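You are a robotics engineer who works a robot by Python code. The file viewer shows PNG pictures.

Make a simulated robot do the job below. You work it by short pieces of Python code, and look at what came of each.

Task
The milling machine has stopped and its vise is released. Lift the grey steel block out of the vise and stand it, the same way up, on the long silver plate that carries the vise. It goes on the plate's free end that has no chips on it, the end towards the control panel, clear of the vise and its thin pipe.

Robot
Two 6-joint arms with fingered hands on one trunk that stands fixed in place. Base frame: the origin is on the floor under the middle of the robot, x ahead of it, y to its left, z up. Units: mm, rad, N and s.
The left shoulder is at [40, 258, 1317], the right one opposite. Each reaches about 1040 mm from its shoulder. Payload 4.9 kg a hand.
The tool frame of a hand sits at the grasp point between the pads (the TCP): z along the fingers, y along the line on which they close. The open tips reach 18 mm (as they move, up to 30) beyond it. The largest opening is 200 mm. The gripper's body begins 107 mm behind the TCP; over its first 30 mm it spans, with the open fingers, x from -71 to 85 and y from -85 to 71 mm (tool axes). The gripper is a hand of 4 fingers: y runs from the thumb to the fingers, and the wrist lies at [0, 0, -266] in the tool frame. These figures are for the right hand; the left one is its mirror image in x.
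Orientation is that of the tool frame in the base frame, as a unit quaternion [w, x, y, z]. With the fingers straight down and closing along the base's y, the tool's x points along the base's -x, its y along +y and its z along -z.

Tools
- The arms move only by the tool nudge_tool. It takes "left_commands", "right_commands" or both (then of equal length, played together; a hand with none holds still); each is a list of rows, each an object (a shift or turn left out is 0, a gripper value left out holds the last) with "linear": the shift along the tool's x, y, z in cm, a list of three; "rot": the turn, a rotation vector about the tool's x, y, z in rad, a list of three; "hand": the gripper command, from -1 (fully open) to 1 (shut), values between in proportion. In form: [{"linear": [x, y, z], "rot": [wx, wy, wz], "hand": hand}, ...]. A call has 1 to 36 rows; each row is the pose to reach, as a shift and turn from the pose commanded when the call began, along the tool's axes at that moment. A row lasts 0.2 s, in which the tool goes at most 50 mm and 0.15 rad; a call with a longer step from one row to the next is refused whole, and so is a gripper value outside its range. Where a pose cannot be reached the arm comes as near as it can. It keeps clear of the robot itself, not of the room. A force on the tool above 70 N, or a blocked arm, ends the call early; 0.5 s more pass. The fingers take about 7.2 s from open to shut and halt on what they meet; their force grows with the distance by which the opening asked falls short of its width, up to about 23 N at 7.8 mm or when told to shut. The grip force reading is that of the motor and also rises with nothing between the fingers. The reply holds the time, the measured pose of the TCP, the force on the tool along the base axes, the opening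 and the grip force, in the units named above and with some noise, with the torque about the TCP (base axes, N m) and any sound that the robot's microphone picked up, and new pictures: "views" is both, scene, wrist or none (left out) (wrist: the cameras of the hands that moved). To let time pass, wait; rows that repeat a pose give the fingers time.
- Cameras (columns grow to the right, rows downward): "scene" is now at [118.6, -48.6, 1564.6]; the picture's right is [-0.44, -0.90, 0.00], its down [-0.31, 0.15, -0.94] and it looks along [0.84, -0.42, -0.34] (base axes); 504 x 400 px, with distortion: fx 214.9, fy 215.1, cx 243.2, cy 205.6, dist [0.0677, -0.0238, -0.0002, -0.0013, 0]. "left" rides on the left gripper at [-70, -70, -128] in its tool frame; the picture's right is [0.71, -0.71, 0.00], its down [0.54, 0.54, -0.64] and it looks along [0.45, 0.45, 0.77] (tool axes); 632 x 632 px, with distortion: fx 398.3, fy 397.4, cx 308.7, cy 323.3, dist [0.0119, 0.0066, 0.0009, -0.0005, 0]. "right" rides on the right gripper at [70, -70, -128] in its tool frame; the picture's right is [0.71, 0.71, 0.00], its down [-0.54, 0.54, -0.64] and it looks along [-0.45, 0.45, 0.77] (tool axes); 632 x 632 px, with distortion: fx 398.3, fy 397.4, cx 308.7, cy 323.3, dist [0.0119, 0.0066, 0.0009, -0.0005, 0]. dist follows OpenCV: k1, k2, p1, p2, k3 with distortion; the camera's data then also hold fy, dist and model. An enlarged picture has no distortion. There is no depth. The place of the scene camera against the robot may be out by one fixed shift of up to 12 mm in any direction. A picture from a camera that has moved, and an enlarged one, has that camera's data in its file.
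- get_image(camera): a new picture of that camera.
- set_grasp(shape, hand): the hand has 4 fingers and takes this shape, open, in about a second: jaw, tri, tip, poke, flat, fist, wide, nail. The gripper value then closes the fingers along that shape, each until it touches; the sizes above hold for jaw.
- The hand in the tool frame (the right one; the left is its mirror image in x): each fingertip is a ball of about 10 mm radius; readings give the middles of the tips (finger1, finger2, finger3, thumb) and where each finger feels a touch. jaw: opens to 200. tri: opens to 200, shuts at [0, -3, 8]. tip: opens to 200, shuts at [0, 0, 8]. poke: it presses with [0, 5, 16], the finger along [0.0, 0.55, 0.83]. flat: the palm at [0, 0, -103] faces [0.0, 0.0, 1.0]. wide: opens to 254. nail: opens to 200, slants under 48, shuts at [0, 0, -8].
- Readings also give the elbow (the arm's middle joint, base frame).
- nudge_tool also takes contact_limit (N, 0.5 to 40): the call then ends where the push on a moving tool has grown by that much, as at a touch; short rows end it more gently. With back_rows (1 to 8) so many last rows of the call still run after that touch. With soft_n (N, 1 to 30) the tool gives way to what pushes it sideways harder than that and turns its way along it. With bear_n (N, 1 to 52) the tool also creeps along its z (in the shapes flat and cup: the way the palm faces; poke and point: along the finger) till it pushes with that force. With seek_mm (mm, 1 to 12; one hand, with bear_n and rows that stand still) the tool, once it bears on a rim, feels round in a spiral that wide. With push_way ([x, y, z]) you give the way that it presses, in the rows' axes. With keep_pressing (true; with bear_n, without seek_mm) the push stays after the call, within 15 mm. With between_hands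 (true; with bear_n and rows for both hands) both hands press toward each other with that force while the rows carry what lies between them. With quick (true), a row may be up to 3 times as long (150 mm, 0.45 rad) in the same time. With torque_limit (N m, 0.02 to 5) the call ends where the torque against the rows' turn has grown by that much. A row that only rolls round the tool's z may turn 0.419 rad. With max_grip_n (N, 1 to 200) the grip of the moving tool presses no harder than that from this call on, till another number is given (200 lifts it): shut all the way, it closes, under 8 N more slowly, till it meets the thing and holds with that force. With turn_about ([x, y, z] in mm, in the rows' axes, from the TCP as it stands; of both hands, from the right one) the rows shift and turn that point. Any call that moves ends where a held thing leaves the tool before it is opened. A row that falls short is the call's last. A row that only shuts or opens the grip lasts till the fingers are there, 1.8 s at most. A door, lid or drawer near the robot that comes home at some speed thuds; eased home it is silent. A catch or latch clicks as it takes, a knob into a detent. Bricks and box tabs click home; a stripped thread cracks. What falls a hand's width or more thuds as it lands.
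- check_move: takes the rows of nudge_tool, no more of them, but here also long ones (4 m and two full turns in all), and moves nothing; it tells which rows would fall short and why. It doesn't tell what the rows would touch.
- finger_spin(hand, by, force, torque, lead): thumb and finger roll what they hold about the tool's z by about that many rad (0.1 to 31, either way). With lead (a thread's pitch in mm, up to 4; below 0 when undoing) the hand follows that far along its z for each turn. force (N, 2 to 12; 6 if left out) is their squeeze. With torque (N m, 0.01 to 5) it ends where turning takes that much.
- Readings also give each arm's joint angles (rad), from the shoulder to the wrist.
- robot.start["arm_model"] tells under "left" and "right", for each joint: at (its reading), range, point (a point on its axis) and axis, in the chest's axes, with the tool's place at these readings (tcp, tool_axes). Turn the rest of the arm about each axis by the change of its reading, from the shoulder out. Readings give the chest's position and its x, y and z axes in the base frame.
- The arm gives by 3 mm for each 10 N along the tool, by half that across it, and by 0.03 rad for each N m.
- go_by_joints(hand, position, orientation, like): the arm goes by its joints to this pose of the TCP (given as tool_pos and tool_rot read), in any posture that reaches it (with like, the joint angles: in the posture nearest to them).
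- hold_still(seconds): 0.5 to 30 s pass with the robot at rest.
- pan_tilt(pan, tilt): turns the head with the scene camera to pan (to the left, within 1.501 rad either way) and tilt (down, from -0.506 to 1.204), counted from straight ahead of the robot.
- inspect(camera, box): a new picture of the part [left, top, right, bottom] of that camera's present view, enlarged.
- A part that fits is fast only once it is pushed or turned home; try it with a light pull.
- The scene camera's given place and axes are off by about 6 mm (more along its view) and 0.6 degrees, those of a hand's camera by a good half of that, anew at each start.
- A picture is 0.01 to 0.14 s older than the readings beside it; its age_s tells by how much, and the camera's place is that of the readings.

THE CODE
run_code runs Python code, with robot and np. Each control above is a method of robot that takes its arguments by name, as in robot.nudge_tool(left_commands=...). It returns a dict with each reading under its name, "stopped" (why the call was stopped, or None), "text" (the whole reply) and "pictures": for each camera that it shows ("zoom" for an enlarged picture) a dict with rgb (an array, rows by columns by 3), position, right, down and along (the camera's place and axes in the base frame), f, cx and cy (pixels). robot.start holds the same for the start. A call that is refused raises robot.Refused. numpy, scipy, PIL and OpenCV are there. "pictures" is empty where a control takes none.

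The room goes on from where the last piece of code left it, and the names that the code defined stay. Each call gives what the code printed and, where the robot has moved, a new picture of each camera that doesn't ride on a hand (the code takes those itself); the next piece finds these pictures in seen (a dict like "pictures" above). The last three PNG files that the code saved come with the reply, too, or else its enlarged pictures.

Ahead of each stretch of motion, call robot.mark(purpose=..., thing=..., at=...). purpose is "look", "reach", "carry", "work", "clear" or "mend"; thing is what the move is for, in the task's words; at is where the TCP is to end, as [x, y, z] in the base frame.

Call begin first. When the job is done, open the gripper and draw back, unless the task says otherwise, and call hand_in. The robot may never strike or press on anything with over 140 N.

Request:
begin()

```text
The code runs in /workdir/runs/start0.
t: 0.0
left_tool_pos: [444.5, 405.2, 1200.8]
left_tool_rot: [0.0, -0.001, 1.0, 0.0]
left_wrist_force: [-0.2, 0.6, -0.1]
left_moment: [-0.01, 0.01, -0.01]
left_grip_width: 199.8
left_grasp_force: 0.0
left_shape: jaw
left_fingertips: [[-110.0, 0.1, 7.9], [0.0, 109.9, 7.9], [110.0, -0.1, 8.4], [-0.4, -110.6, 8.1]]
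left_joint angles: [-0.024, 2.395, 0.0, 2.054, -1.222, 1.419, -1.63]
left_elbow: [80.5, 511.5, 1591.5]
right_tool_pos: [297.7, -338.3, 1217.3]
right_tool_rot: [0.0, 0.223, 0.975, 0.0]
right_wrist_force: [0.5, -0.3, 0.6]
right_moment: [0.01, -0.02, 0.01]
right_grip_width: 200.0
right_grasp_force: 0.0
right_shape: jaw
right_fingertips: [[109.2, -0.5, 8.4], [0.4, 109.1, 8.3], [-109.0, -0.6, 9.0], [0.0, -110.4, 7.6]]
right_joint angles: [0.513, 1.806, 0.0, 2.468, -1.761, 2.128, 2.162]
right_elbow: [24.1, -622.7, 1408.5]
chest position: [0.9, 1.1, 1317.6]
chest axes: [[1.0, 0.0, 0.0], [0.0, 1.0, 0.0], [0.0, 0.0, 1.0]]
head pan, tilt: [-0.457, 0.349]
at 0 s; pictures: scene
```

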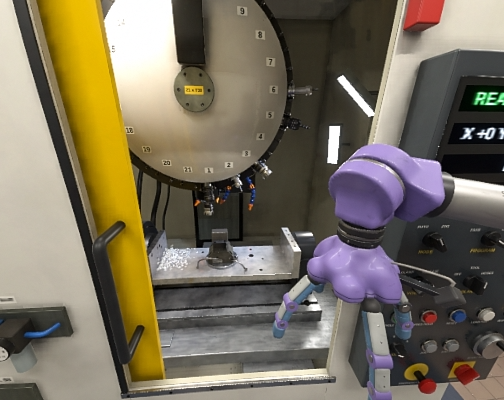

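```python
import numpy as np, cv2
from PIL import Image
print(robot.start.keys())
print(robot.start['arm_model'])
p=robot.start['pictures']['scene']
print({k:v for k,v in p.items() if k!='rgb'})
r=robot.inspect(camera='scene',box=[140,190,340,340])
z=r['pictures']['zoom']; print({k:v for k,v in z.items() if k!='rgb'}, z['rgb'].shape)
Image.fromarray(z['rgb']).save('z0.png')
r2=robot.inspect(camera='scene',box=[180,210,270,290])
z2=r2['pictures']['zoom']; print({k:v for k,v in z2.items() if k!='rgb'}, z2['rgb'].shape)
Image.fromarray(z2['rgb']).save('z1.png')
r3=robot.get_image(camera='right')
w=r3['pictures']['right']; print({k:v for k,v in w.items() if k!='rgb'})
Image.fromarray(w['rgb']).save('w0.png')
```

```text
dict_keys(['stopped', 'text', 't', 'left_tool_pos', 'left_tool_rot', 'left_wrist_force', 'left_moment', 'left_grip_width', 'left_grasp_force', 'left_shape', 'left_fingertips', 'left_joint angles', 'left_elbow', 'right_tool_pos', 'right_tool_rot', 'right_wrist_force', 'right_moment', 'right_grip_width', 'right_grasp_force', 'right_shape', 'right_fingertips', 'right_joint angles', 'right_elbow', 'chest position', 'chest axes', 'head pan, tilt', 'pictures', 'arm_model'])
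{'left': {'at': [-0.02461, 2.39494, 0.0, 2.05443, -1.22243, 1.41983, -1.63084], 'range': [[-1.15192, 2.96706], [-0.40143, 2.56563], [0.0, 0.0], [0.03491, 2.51327], [-2.86234, 2.86234], [-2.86234, 2.86234], [-3.00197, 3.00197]], 'point': [[40.0, 181.6, 0.0], [40.0, 258.1, 0.0], [42.0, 334.1, 82.1], [79.5, 511.5, 273.0], [206.8, 491.0, 247.7], [444.0, 405.6, 149.5], [444.0, 405.6, 94.5]], 'axis': [[0.0, -1.0, 0.0], [0.9997, 0.0, -0.0245], [0.0, 0.0, 0.0], [-0.0167, 0.734, -0.679], [-0.8766, 0.3159, 0.363], [-0.052, 0.8643, 0.5003], [-0.0001, -0.0001, 1.0]], 'slides': [False, False, False, False, False, False, False], 'tcp': [444.0, 405.6, -116.2], 'tool_axes': [[-1.0, 0.0, -0.0001], [0.0, 1.0, 0.0001], [0.0001, 0.0001, -1.0]]}, 'right': {'at': [0.51278, 1.80711, 0.0, 2.46859, -1.76156, 2.12808, 2.16316], 'range': [[-1.15192, 2.96706], [-0.40143, 2.56563], [0.0, 0.0], [0.03491, 2.51327], [-2.86234, 2.86234], [-2.86234, 2.86234], [-3.00197, 3.00197]], 'point': [[40.0, -181.7, 0.0], [40.0, -258.1, 0.0], [27.1, -367.0, 22.8], [25.7, -620.9, 92.2], [126.3, -544.0, 127.6], [297.5, -338.3, 167.1], [297.5, -338.3, 112.1]], 'axis': [[0.0, -1.0, 0.0], [-0.8714, 0.0, -0.4905], [0.0, 0.0, 0.0], [-0.4769, 0.2342, 0.8472], [0.6331, 0.7602, 0.1462], [-0.1234, 0.857, -0.5003], [-0.0001, -0.0001, -1.0]], 'slides': [False, False, False, False, False, False, False], 'tcp': [297.5, -338.4, -98.6], 'tool_axes': [[-0.9007, 0.4344, 0.0], [0.4344, 0.9007, -0.0002], [-0.0001, -0.0001, -1.0]]}}
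{'position': array([ 118.6,  -48.6, 1564.6]), 'right': array([-0.442, -0.897,  0.   ]), 'down': array([-0.3072,  0.1513, -0.9395]), 'along': array([ 0.8428, -0.4152, -0.3424]), 'f': 214.9, 'cx': 243.2, 'cy': 205.6, 'fy': 215.1, 'dist': array([ 0.0677, -0.0238, -0.0002, -0.0013,  0.    ]), 'model': 'radial', 'age_s': 0.1}
{'position': array([ 118.6,  -48.6, 1564.6]), 'right': array([-0.442, -0.897,  0.   ]), 'down': array([-0.3072,  0.1513, -0.9395]), 'along': array([ 0.8428, -0.4152, -0.3424]), 'f': 549.0, 'cx': 259.3, 'cy': 49.7, 'age_s': 0.1} (396, 504, 3)
{'position': array([ 118.6,  -48.6, 1564.6]), 'right': array([-0.442, -0.897,  0.   ]), 'down': array([-0.3072,  0.1513, -0.9395]), 'along': array([ 0.8428, -0.4152, -0.3424]), 'f': 1074.3, 'cx': 341.9, 'cy': -21.9, 'age_s': 0.1} (396, 504, 3)
{'position': array([ 204.9, -370.8, 1346. ]), 'right': array([-0.3294,  0.9442,  0.0012]), 'down': array([0.7226, 0.2512, 0.6441]), 'along': array([ 0.6078,  0.2131, -0.7649]), 'f': 398.3, 'cx': 308.7, 'cy': 323.3, 'fy': 397.4, 'dist': array([ 0.0119,  0.0066,  0.0009, -0.0005,  0.    ]), 'model': 'radial', 'age_s': 0.126}
at 0 s; pictures: z0.png, z1.png, w0.png
```

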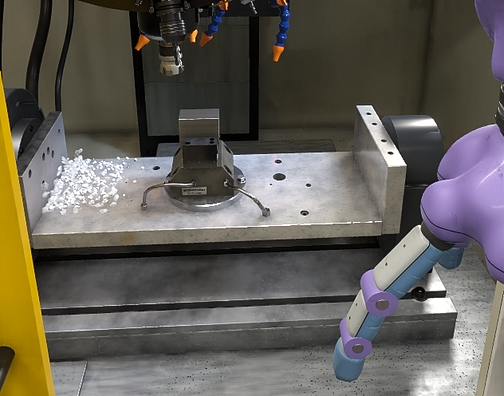

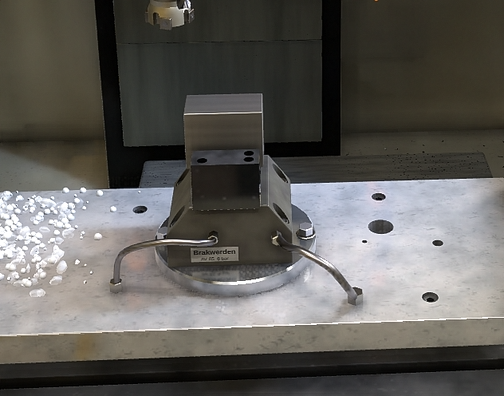

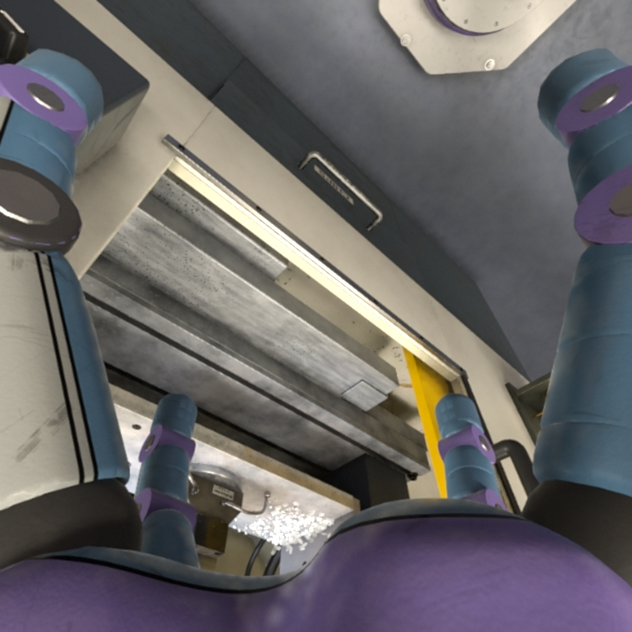

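```python
def save(p,name,s=1):
    im=Image.fromarray(p['rgb'])
    if s!=1: im=im.resize((int(im.width*s),int(im.height*s)),Image.BICUBIC)
    im.save(name)
def info(p): return {k:(np.round(v,4).tolist() if isinstance(v,np.ndarray) else v) for k,v in p.items() if k!='rgb'}, p['rgb'].shape
def ray(p,u,v):
    f=p['f']; fy=p.get('fy',f)
    if 'dist' in p:
        K=np.array([[f,0,p['cx']],[0,fy,p['cy']],[0,0,1.]])
        x,y=cv2.undistortPoints(np.array([[[u,v]]],float),K,np.array(p['dist'],float))[0,0]
    else:
        x,y=(u-p['cx'])/f,(v-p['cy'])/fy
    d=x*np.array(p['right'])+y*np.array(p['down'])+np.array(p['along'])
    return np.array(p['position'],float),d/np.linalg.norm(d)
def proj(p,X):
    X=np.atleast_2d(np.array(X,float))-p['position']
    c=np.stack([X@p['right'],X@p['down'],X@p['along']],1)
    f=p['f']; fy=p.get('fy',f)
    K=np.array([[f,0,p['cx']],[0,fy,p['cy']],[0,0,1.]])
    return cv2.projectPoints(c,np.zeros(3),np.zeros(3),K,np.array(p.get('dist',np.zeros(5)),float))[0][:,0]
def tri(*rays):
    A=np.zeros((3,3));b=np.zeros(3)
    for o,d in rays:
        M=np.eye(3)-np.outer(d,d);A+=M;b+=M@o
    X=np.linalg.solve(A,b)
    return X,[float(np.linalg.norm(np.cross(X-o,d))) for o,d in rays]
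def onz(p,u,v,z):
    o,d=ray(p,u,v); return o+d*(z-o[2])/d[2]
S0=p; Z0=z; Z1=z2; W0=w
r=robot.inspect(camera='right',box=[170,440,330,600]); WZ0=r['pictures']['zoom']; print(info(WZ0))
save(WZ0,'a.png',1.5); save(Z1,'b.png',2)
L0=robot.get_image(camera='left')['pictures']['left']; save(L0,'c.png')
```

```text
({'position': [204.9, -370.8, 1346.0], 'right': [-0.3294, 0.9442, 0.0012], 'down': [0.7226, 0.2512, 0.6441], 'along': [0.6078, 0.2131, -0.7649], 'f': 1578.9, 'cx': 547.6, 'cy': -459.7, 'age_s': 0.126}, (632, 632, 3))
at 0 s; pictures: a.png, b.png, c.png
```

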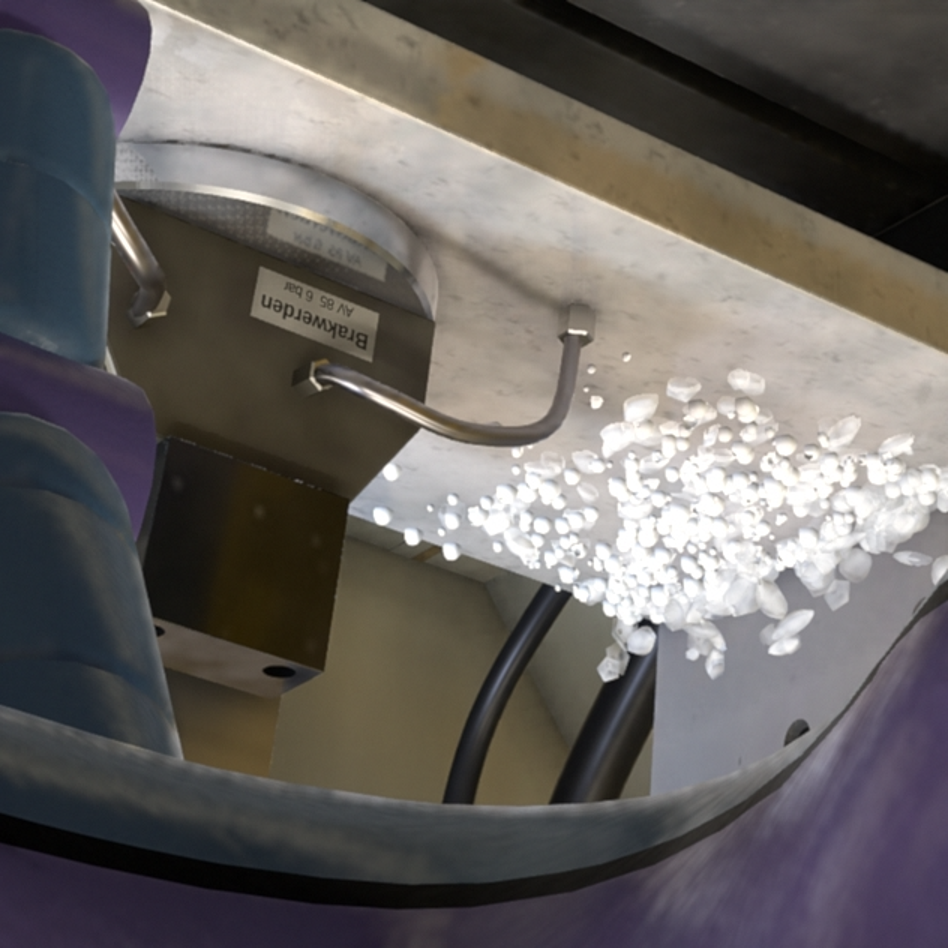

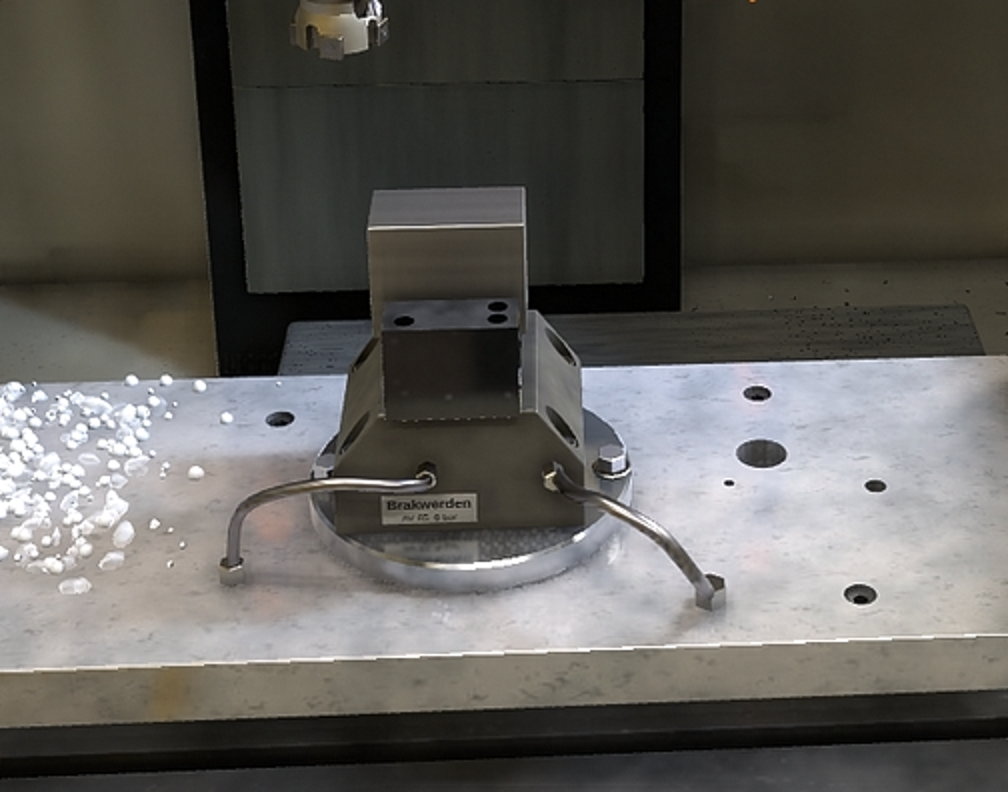

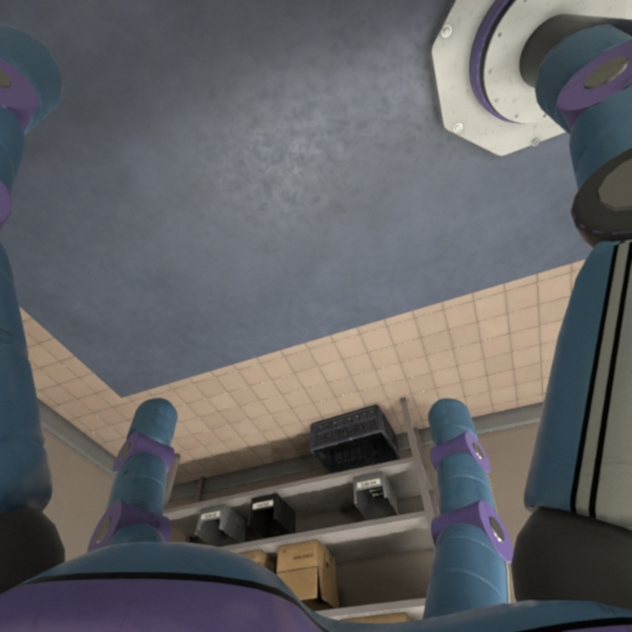

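```python
def sc(u,v,s): return ((u+0.5)/s-0.5,(v+0.5)/s-0.5)
pairs={'nutL':((578,325),(232,572)),'fitL':((318,376),(427,478)),'fitR':((152,305),(553,477)),
'labTL':((372,362),(381,494)),'labTR':((250,316),(478,493)),'labBR':((262,267),(478,522)),'labBL':((379,312),(382,524)),
'jawTL':((325,671),(384,331)),'jawBL':((349,499),(385,419)),'jawBR':((166,437),(520,416)),'holeL':((279,671),(403,321))}
for k,(a,b) in pairs.items():
    X,e=tri(ray(WZ0,*sc(*a,1.5)),ray(Z1,*sc(*b,2)))
    print(k,np.round(X,1),np.round(e,1))
save(S0,'a.png',2.5); save(W0,'b.png',1.6); save(Z0,'c.png',2.5)
```

```text
nutL [ 889.2 -213.2 1001.2] [6.8 6.8]
fitL [ 860.5 -291.9 1041.9] [6.6 6.6]
fitR [ 840.7 -341.  1039.7] [6.8 6.8]
labTL [ 875.  -275.8 1029.4] [7.2 7.2]
labTR [ 857.7 -313.3 1029.8] [6.6 6.6]
labBR [ 856.9 -312.6 1015.9] [6.6 6.6]
labBL [ 875.3 -275.7 1014.3] [7. 7.]
jawTL [ 865.3 -277.6 1113.5] [6.8 6.8]
jawBL [ 869.1 -277.4 1069.5] [6.9 6.9]
jawBR [ 848.1 -329.7 1069.1] [6.3 6.3]
holeL [ 872.3 -288.2 1112.1] [6.6 6.6]
at 0 s; pictures: a.png, b.png, c.png
```

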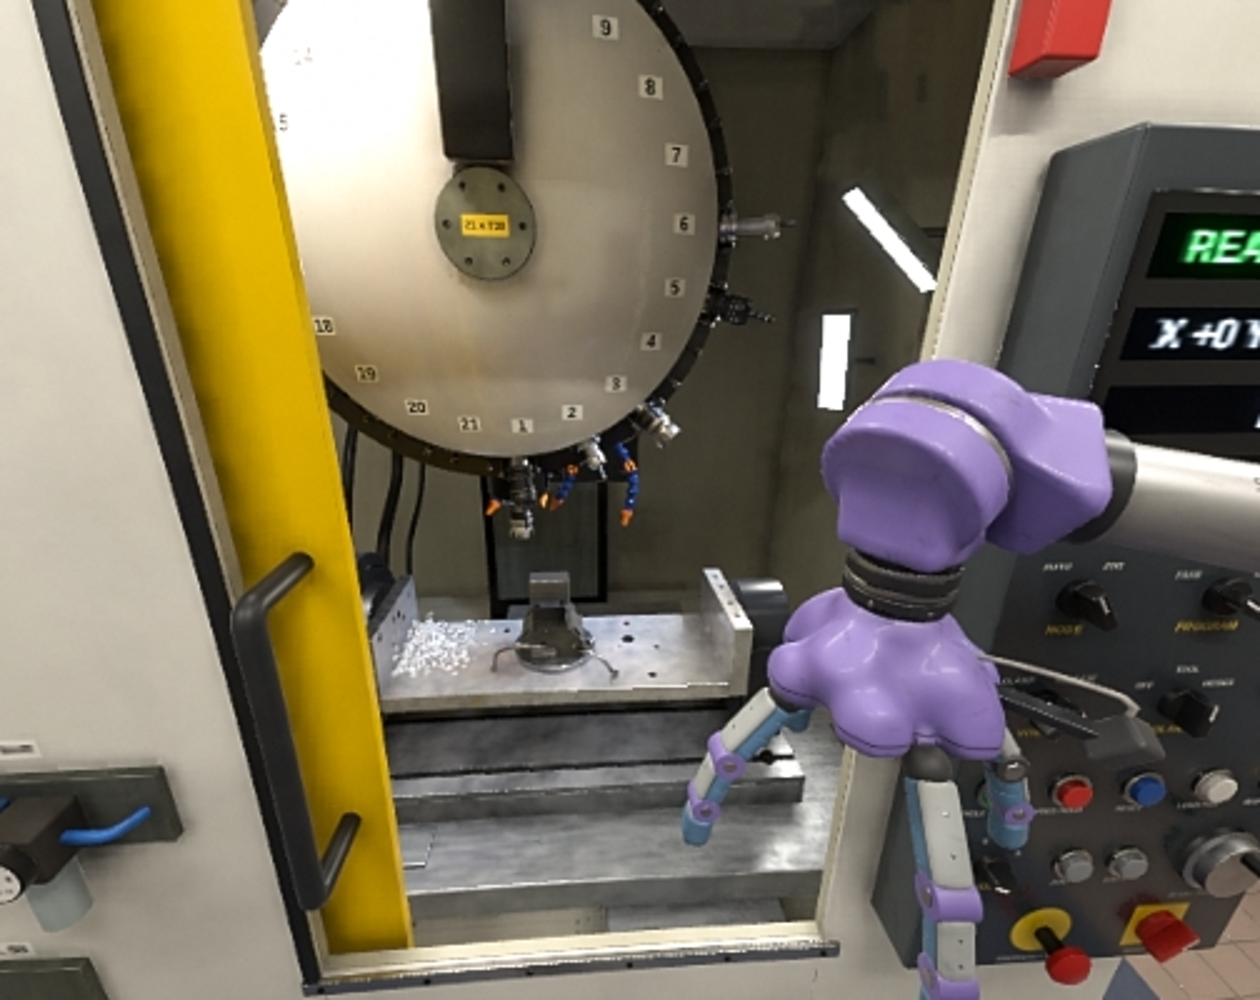

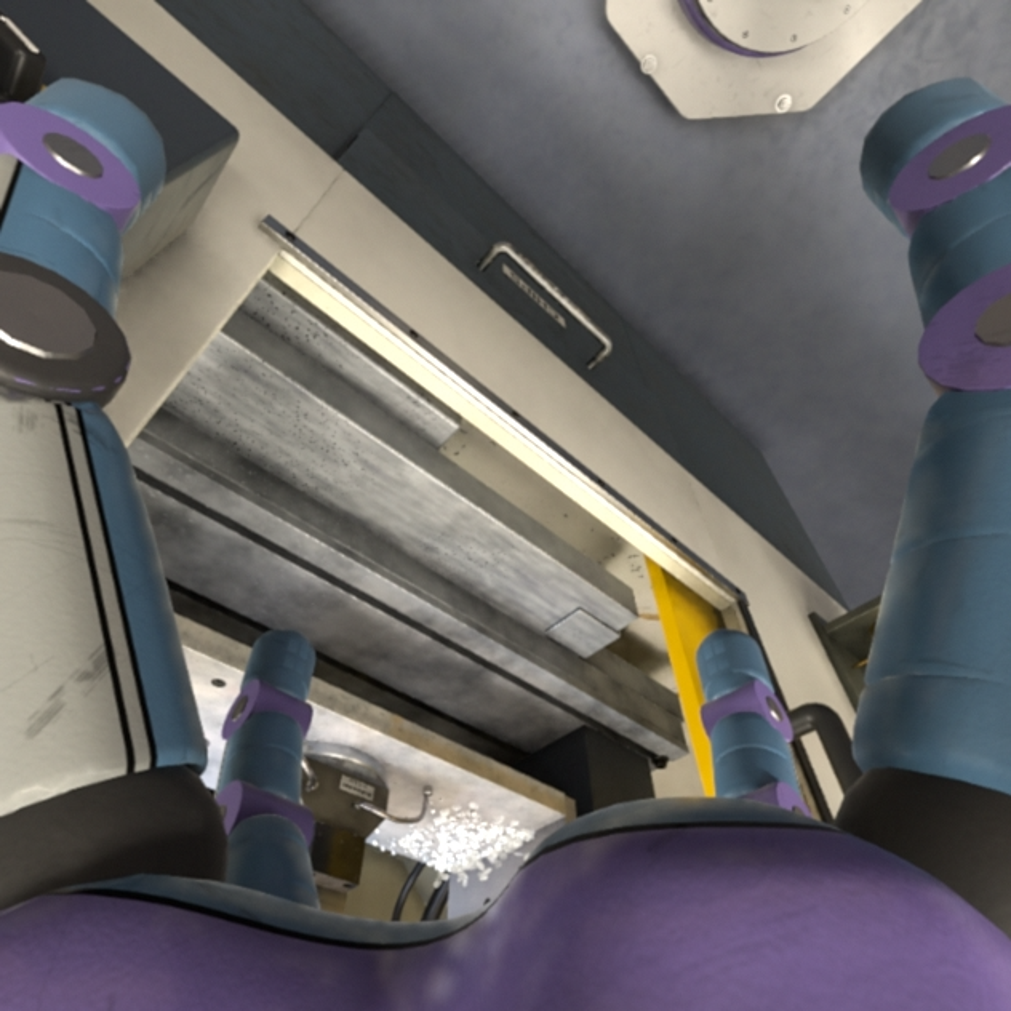

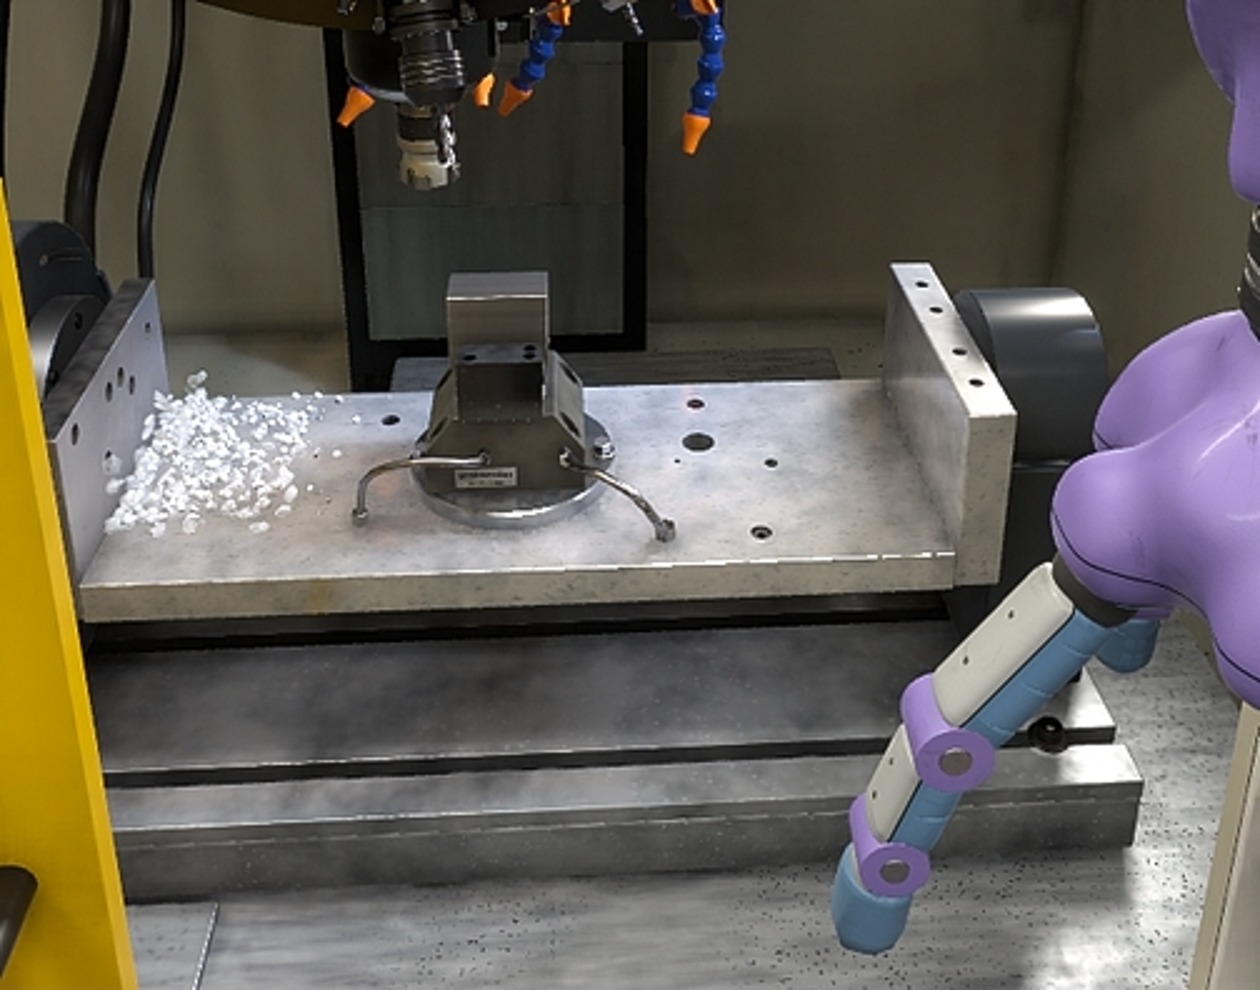

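```python
np.set_printoptions(suppress=True,precision=1)
zp=995
pl={k:onz(Z0,*sc(*uv,2.5),zp) for k,uv in {'FL':(82,587),'FR':(953,552),'BR':(884,379),'Bmid':(390,391),'h1':(695,404),'big':(698,441),'h2':(770,463),'h3':(761,532),'nutR':(665,537),'nutL':(360,520),'hL':(390,420)}.items()}
for k,v in pl.items(): print(k,v)
d=pl['FL']-pl['FR']; print('yaw',np.arctan2(d[1],d[0])-np.pi/2,np.linalg.norm(d))
d=pl['Bmid']-pl['BR']; print('yaw',np.arctan2(d[1],d[0])-np.pi/2)
a=onz(WZ0,*sc(160,3,1.5),zp); b=onz(WZ0,*sc(946,364,1.5),zp); d=b-a; print(a,b,np.arctan2(d[1],d[0])-np.pi/2)
for k,(a,b) in {'railR':((264,222),(838,946)),'railL':((744,597),(305,990)),'sillR':((279,252),(821,932)),'doorbot':((647,558),(412,947)),'plateFL':((574,817),(383,701))}.items():
    X,e=tri(ray(W0,*sc(*a,1.6)),ray(S0,*sc(*b,2.5))); print(k,X,np.round(e,1))
```

```text
FL [915.9 -43.2 995. ]
FR [ 701.3 -557.3  995. ]
BR [ 902.2 -645.2  995. ]
Bmid [1059.8 -283.8  995. ]
h1 [ 936.1 -491.3  995. ]
big [ 889.6 -469.   995. ]
h2 [ 841.5 -502.3  995. ]
h3 [ 775.  -455.4  995. ]
nutR [ 798.6 -395.5  995. ]
nutL [ 906.3 -218.5  995. ]
hL [1018.7 -271.9  995. ]
yaw -0.39542871220948705 557.1153056723497
yaw -0.4111712271121253
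[ 759.2 -357.   995. ] [874.  -96.1 995. ] -0.414617269986727
railR [ 384.4 -478.1  875.8] [6. 6.]
railL [624.6  75.  852.1] [7.1 7.1]
sillR [ 397.  -463.5  889.1] [7. 7.]
doorbot [638.1 -35.  816.2] [9.8 9.8]
plateFL [ 879.   -41.2 1009.2] [7.3 7.3]
at 0 s; pictures: none, as the robot has not moved
```

```python
def zoom(cam,box): return robot.inspect(camera=cam,box=[int(b) for b in box])['pictures']['zoom']
def tiles(cam,x0,y0,x1,y1,w,h):
    nx=int(np.ceil((x1-x0-w)/(w*0.85)))+1; ny=int(np.ceil((y1-y0-h)/(h*0.85)))+1
    return [zoom(cam,[x,y,x+w,y+h]) for y in np.linspace(y0,y1-h,ny) for x in np.linspace(x0,x1-w,nx)]
T={}
T['s0']=tiles('scene',90,0,504,400,126,100)
T['w0']=tiles('right',70,100,540,600,160,160)
print(len(T['s0']),len(T['w0']))
A0=zoom('scene',[180,160,280,240]); B0=zoom('scene',[185,215,255,270]); H0=zoom('scene',[260,220,480,400])
save(A0,'a.png',2.5); save(B0,'b.png',2.5); save(H0,'c.png',2)
print(info(A0),info(B0),info(H0))
```

```text
20 16
({'position': [118.6, -48.6, 1564.6], 'right': [-0.442, -0.897, 0.0], 'down': [-0.3072, 0.1513, -0.9395], 'along': [0.8428, -0.4152, -0.3424], 'f': 1066.7, 'cx': 316.3, 'cy': 225.3, 'age_s': 0.1}, (396, 504, 3)) ({'position': [118.6, -48.6, 1564.6], 'right': [-0.442, -0.897, 0.0], 'down': [-0.3072, 0.1513, -0.9395], 'along': [0.8428, -0.4152, -0.3424], 'f': 1556.0, 'cx': 418.6, 'cy': -67.7, 'age_s': 0.1}, (396, 504, 3)) ({'position': [118.6, -48.6, 1564.6], 'right': [-0.442, -0.897, 0.0], 'down': [-0.3072, 0.1513, -0.9395], 'along': [0.8428, -0.4152, -0.3424], 'f': 490.4, 'cx': -27.1, 'cy': -31.8, 'age_s': 0.1}, (396, 504, 3))
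at 0 s; pictures: a.png, b.png, c.png
```

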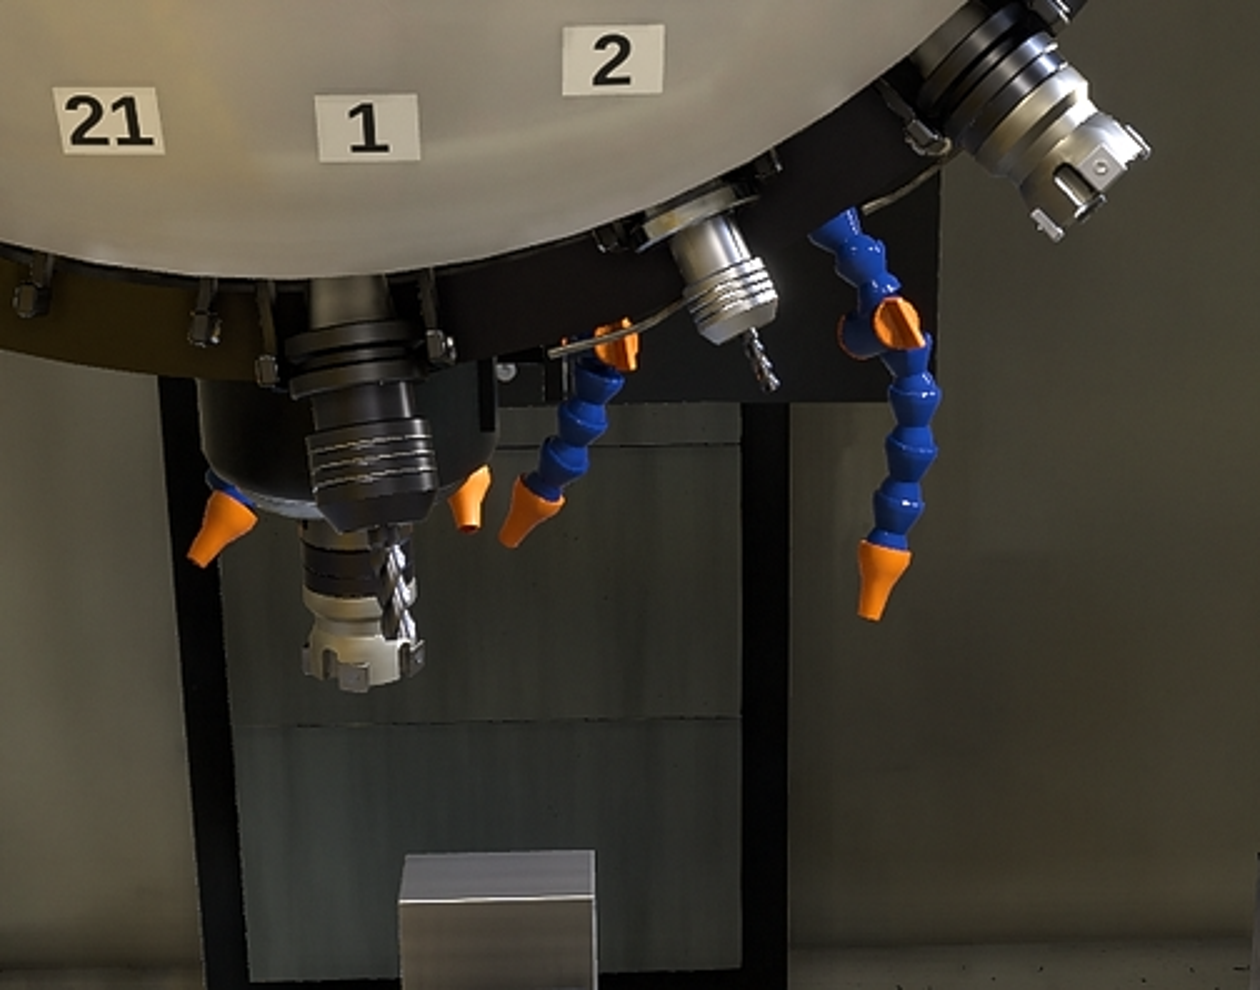

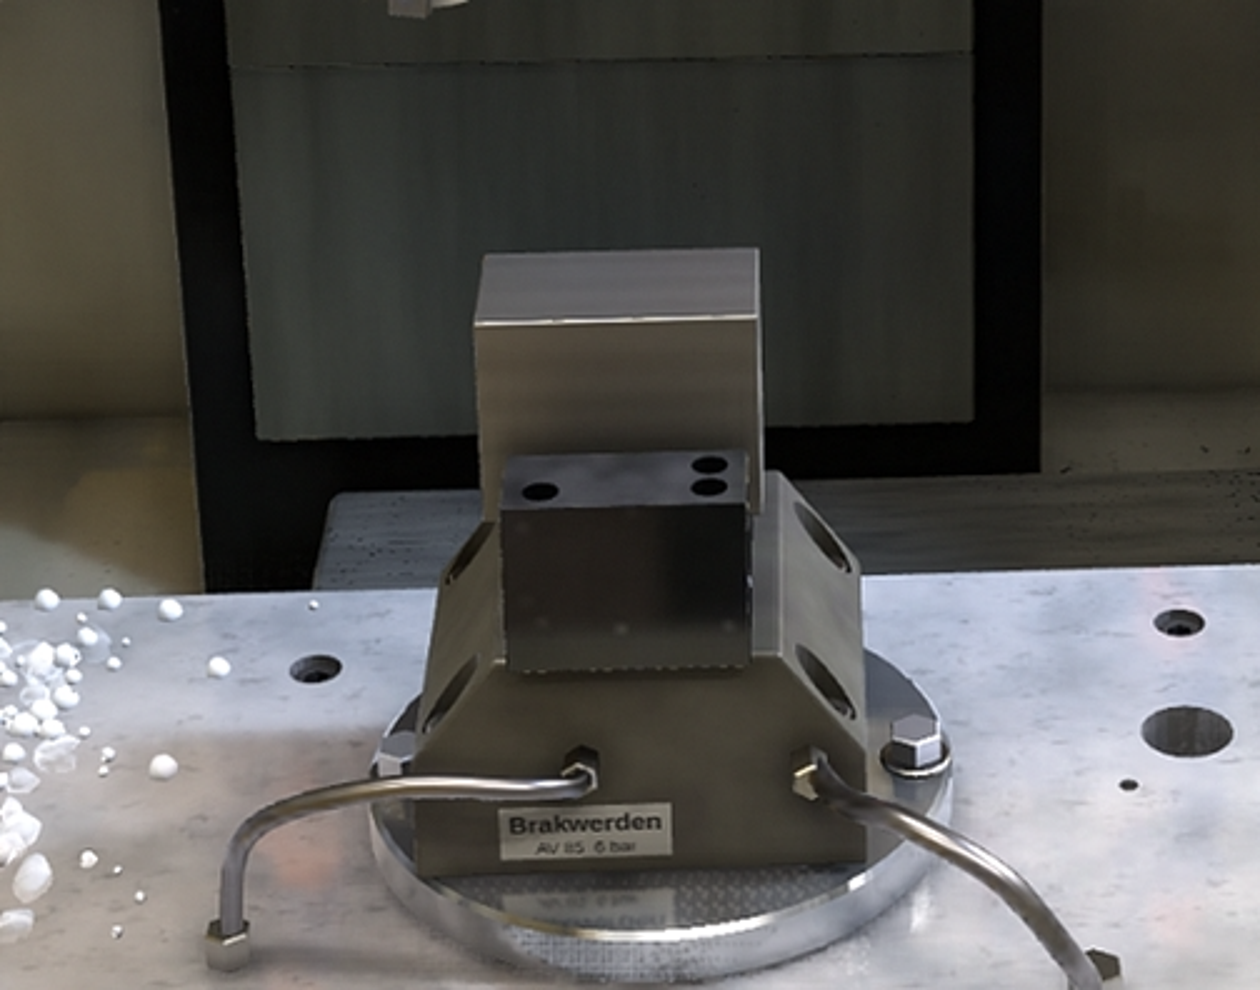

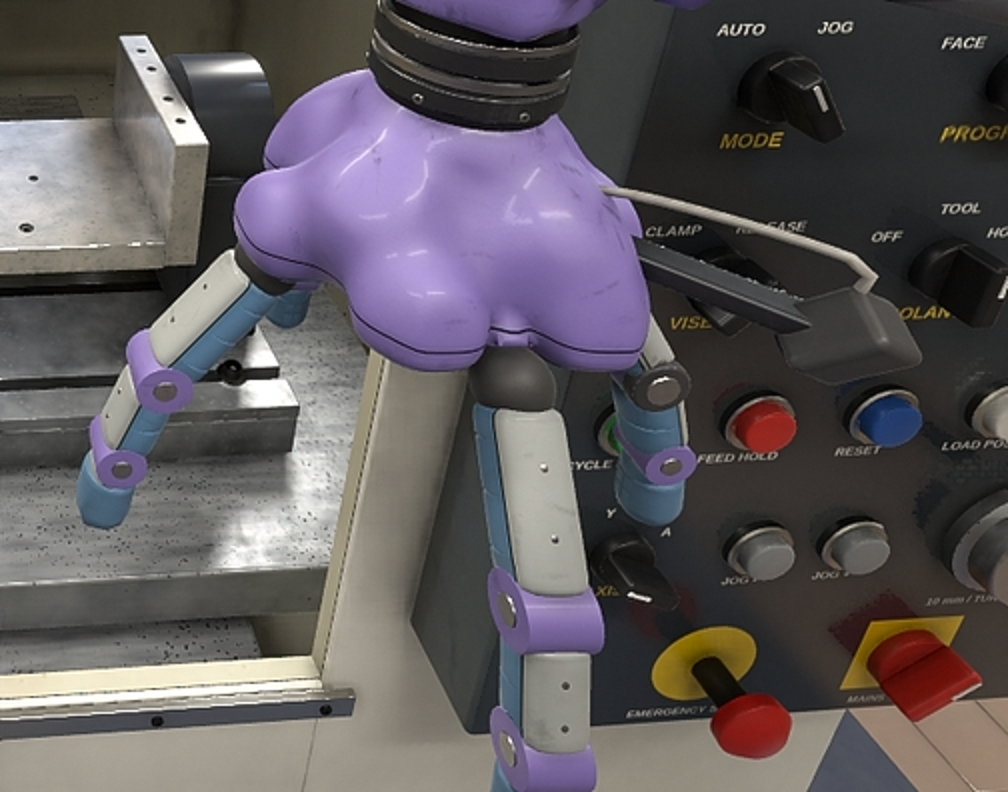

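```python
robot.mark(purpose="look",thing="cutters over the vise and the control panel",at=[297.7,-338.3,1217.3])
r=robot.pan_tilt(pan=-0.95,tilt=0.349)
print(r['text'])
S1=r['pictures']['scene']; print(info(S1))
save(S1,'a.png',2.5)
```

```text
t: 1.3
left_tool_pos: [444.5, 405.2, 1200.8]
left_tool_rot: [0.0, -0.001, 1.0, 0.0]
left_wrist_force: [0.9, 0.0, -0.2]
left_moment: [-0.01, -0.02, -0.03]
left_grip_width: 199.8
left_grasp_force: 0.1
left_shape: jaw
left_fingertips: [[-110.0, 0.1, 7.9], [0.0, 109.9, 7.9], [110.0, -0.1, 8.4], [-0.4, -110.6, 8.1]]
left_joint angles: [-0.024, 2.395, 0.0, 2.054, -1.222, 1.419, -1.63]
left_elbow: [80.5, 511.5, 1591.5]
right_tool_pos: [297.7, -338.3, 1217.3]
right_tool_rot: [0.0, 0.222, 0.975, 0.0]
right_wrist_force: [0.4, -0.5, 0.4]
right_moment: [0.0, -0.02, 0.02]
right_grip_width: 200.0
right_grasp_force: 0.1
right_shape: jaw
right_fingertips: [[109.2, -0.5, 8.4], [0.4, 109.1, 8.3], [-109.0, -0.6, 9.0], [0.0, -110.4, 7.6]]
right_joint angles: [0.513, 1.806, 0.0, 2.468, -1.761, 2.128, 2.162]
right_elbow: [24.1, -622.7, 1408.5]
chest position: [0.9, 1.1, 1317.6]
chest axes: [[1.0, 0.0, 0.0], [0.0, 1.0, 0.0], [0.0, 0.0, 1.0]]
head pan, tilt: [-0.949, 0.349]
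({'position': [84.0, -89.3, 1564.6], 'right': [-0.8126, -0.5828, 0.0], 'down': [-0.1996, 0.2783, -0.9395], 'along': [0.5476, -0.7635, -0.3425], 'f': 214.9, 'cx': 243.2, 'cy': 205.6, 'fy': 215.1, 'dist': [0.0677, -0.0238, -0.0002, -0.0013, 0.0], 'model': 'radial', 'age_s': 0.099}, (400, 504, 3))
at 1 s; pictures: scene, a.png
```

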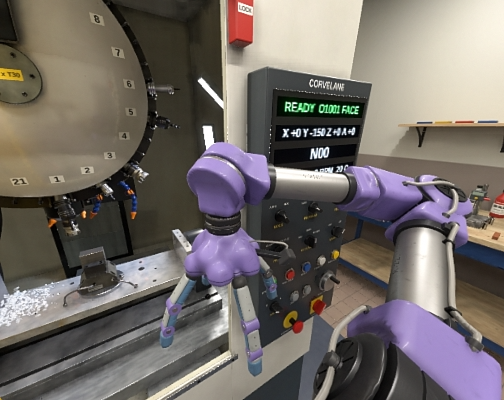

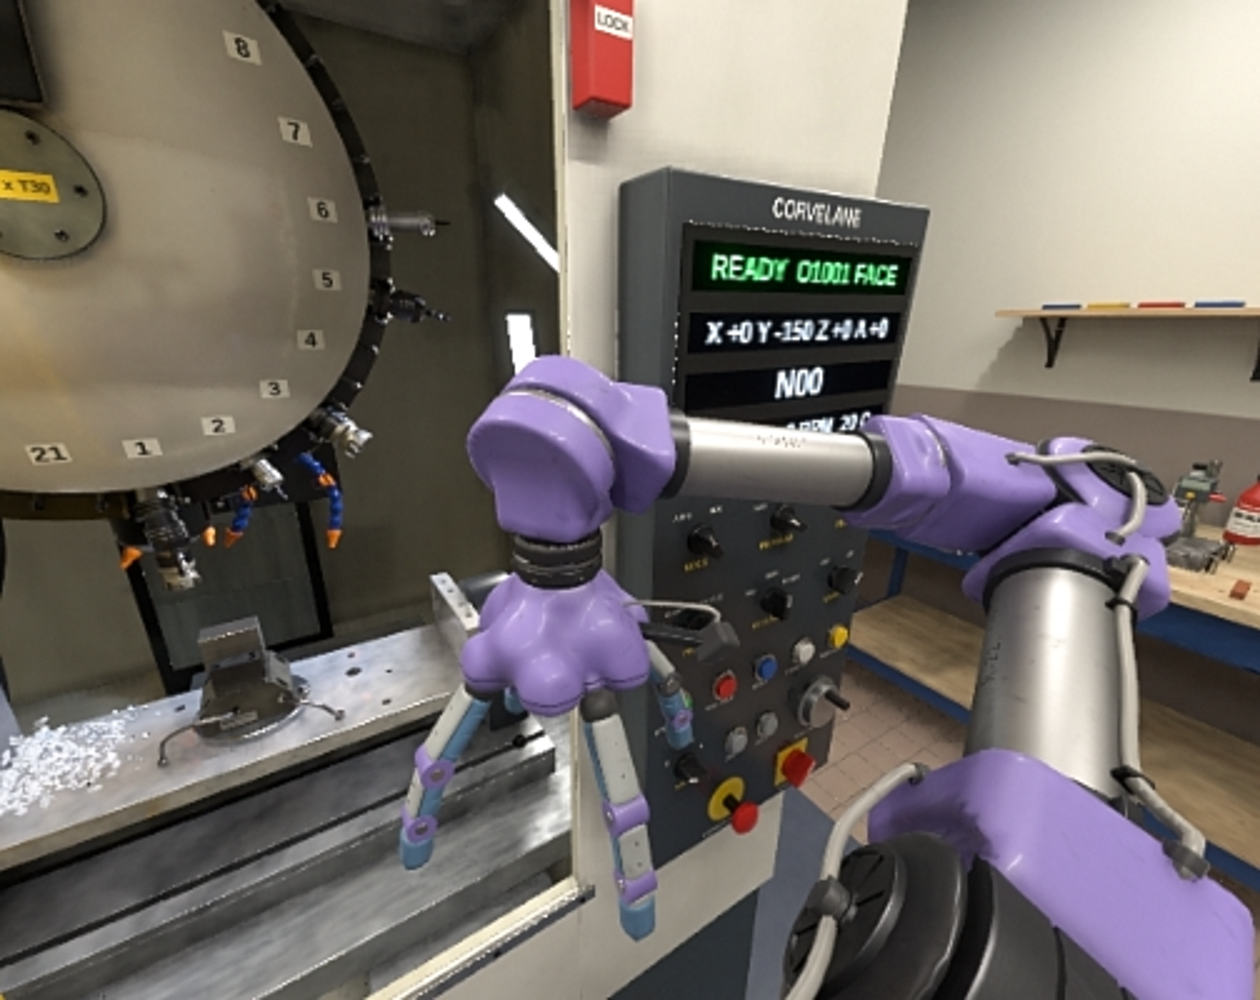

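```python
T['s1']=tiles('scene',0,0,370,400,126,100)
A1=zoom('scene',[35,160,160,250]); B1=zoom('scene',[55,240,145,310])
print(info(A1),info(B1))
yaw=-0.41
U=np.array([np.cos(yaw),np.sin(yaw),0]); V=np.array([-np.sin(yaw),np.cos(yaw),0]); Zv=np.array([0,0,1.])
M=np.stack([U,V,Zv],1)   # machine->base
def toM(X): return np.array(X)@M
def toB(X): return np.array(X)@M.T
def Kmat(p): return np.array([[p['f'],0,p['cx']],[0,p.get('fy',p['f']),p['cy']],[0,0,1.]])
def Rmat(p): return np.stack([p['right'],p['down'],p['along']])
def mosaic(ts,along,f,w,h,up=Zv):
    along=np.array(along,float);along/=np.linalg.norm(along)
    right=np.cross(along,up);right/=np.linalg.norm(right);down=np.cross(along,right)
    q=dict(position=np.array(ts[0]['position']),right=right,down=down,along=along,f=f,cx=w/2,cy=h/2)
    acc=np.zeros((h,w,3));ws=np.zeros((h,w))
    for t in ts:
        H=Kmat(q)@Rmat(q)@np.linalg.inv(Rmat(t))@np.linalg.inv(Kmat(t))
        hh,ww=t['rgb'].shape[:2]
        wt=np.outer(np.minimum(np.arange(hh),np.arange(hh)[::-1]).clip(0,30),np.minimum(np.arange(ww),np.arange(ww)[::-1]).clip(0,30)).astype(np.float32)*(t['f']/1000)**4
        a=cv2.warpPerspective(t['rgb'].astype(np.float32),H,(w,h),flags=cv2.INTER_CUBIC,borderMode=cv2.BORDER_REPLICATE); m=cv2.warpPerspective(wt,H,(w,h))
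        acc+=a*m[...,None];ws+=m
    q['rgb']=(acc/np.maximum(ws,1e-6)[...,None]).clip(0,255).astype(np.uint8)
    return q
al=toB([np.cos(.42),-0.1,-np.sin(.42)])
M0=mosaic(T['s0']+[A0,B0,Z1],al,1200,1200,1000); M1=mosaic(T['s1']+[A1,B1],al,1200,1200,1000)
MW=mosaic(T['w0']+[WZ0],toB([np.cos(.5),0.3,-np.sin(.5)]),1000,1200,1000)
save(M0,'a.png');save(M1,'b.png');save(MW,'c.png')
```

```text
({'position': [84.0, -89.3, 1564.6], 'right': [-0.8126, -0.5828, 0.0], 'down': [-0.1996, 0.2783, -0.9395], 'along': [0.5476, -0.7635, -0.3425], 'f': 922.9, 'cx': 856.1, 'cy': 200.1, 'age_s': 0.099}, (396, 504, 3)) ({'position': [84.0, -89.3, 1564.6], 'right': [-0.8126, -0.5828, 0.0], 'down': [-0.1996, 0.2783, -0.9395], 'along': [0.5476, -0.7635, -0.3425], 'f': 1238.4, 'cx': 1048.8, 'cy': -190.7, 'age_s': 0.099}, (396, 504, 3))
at 1 s; pictures: a.png, b.png, c.png
```

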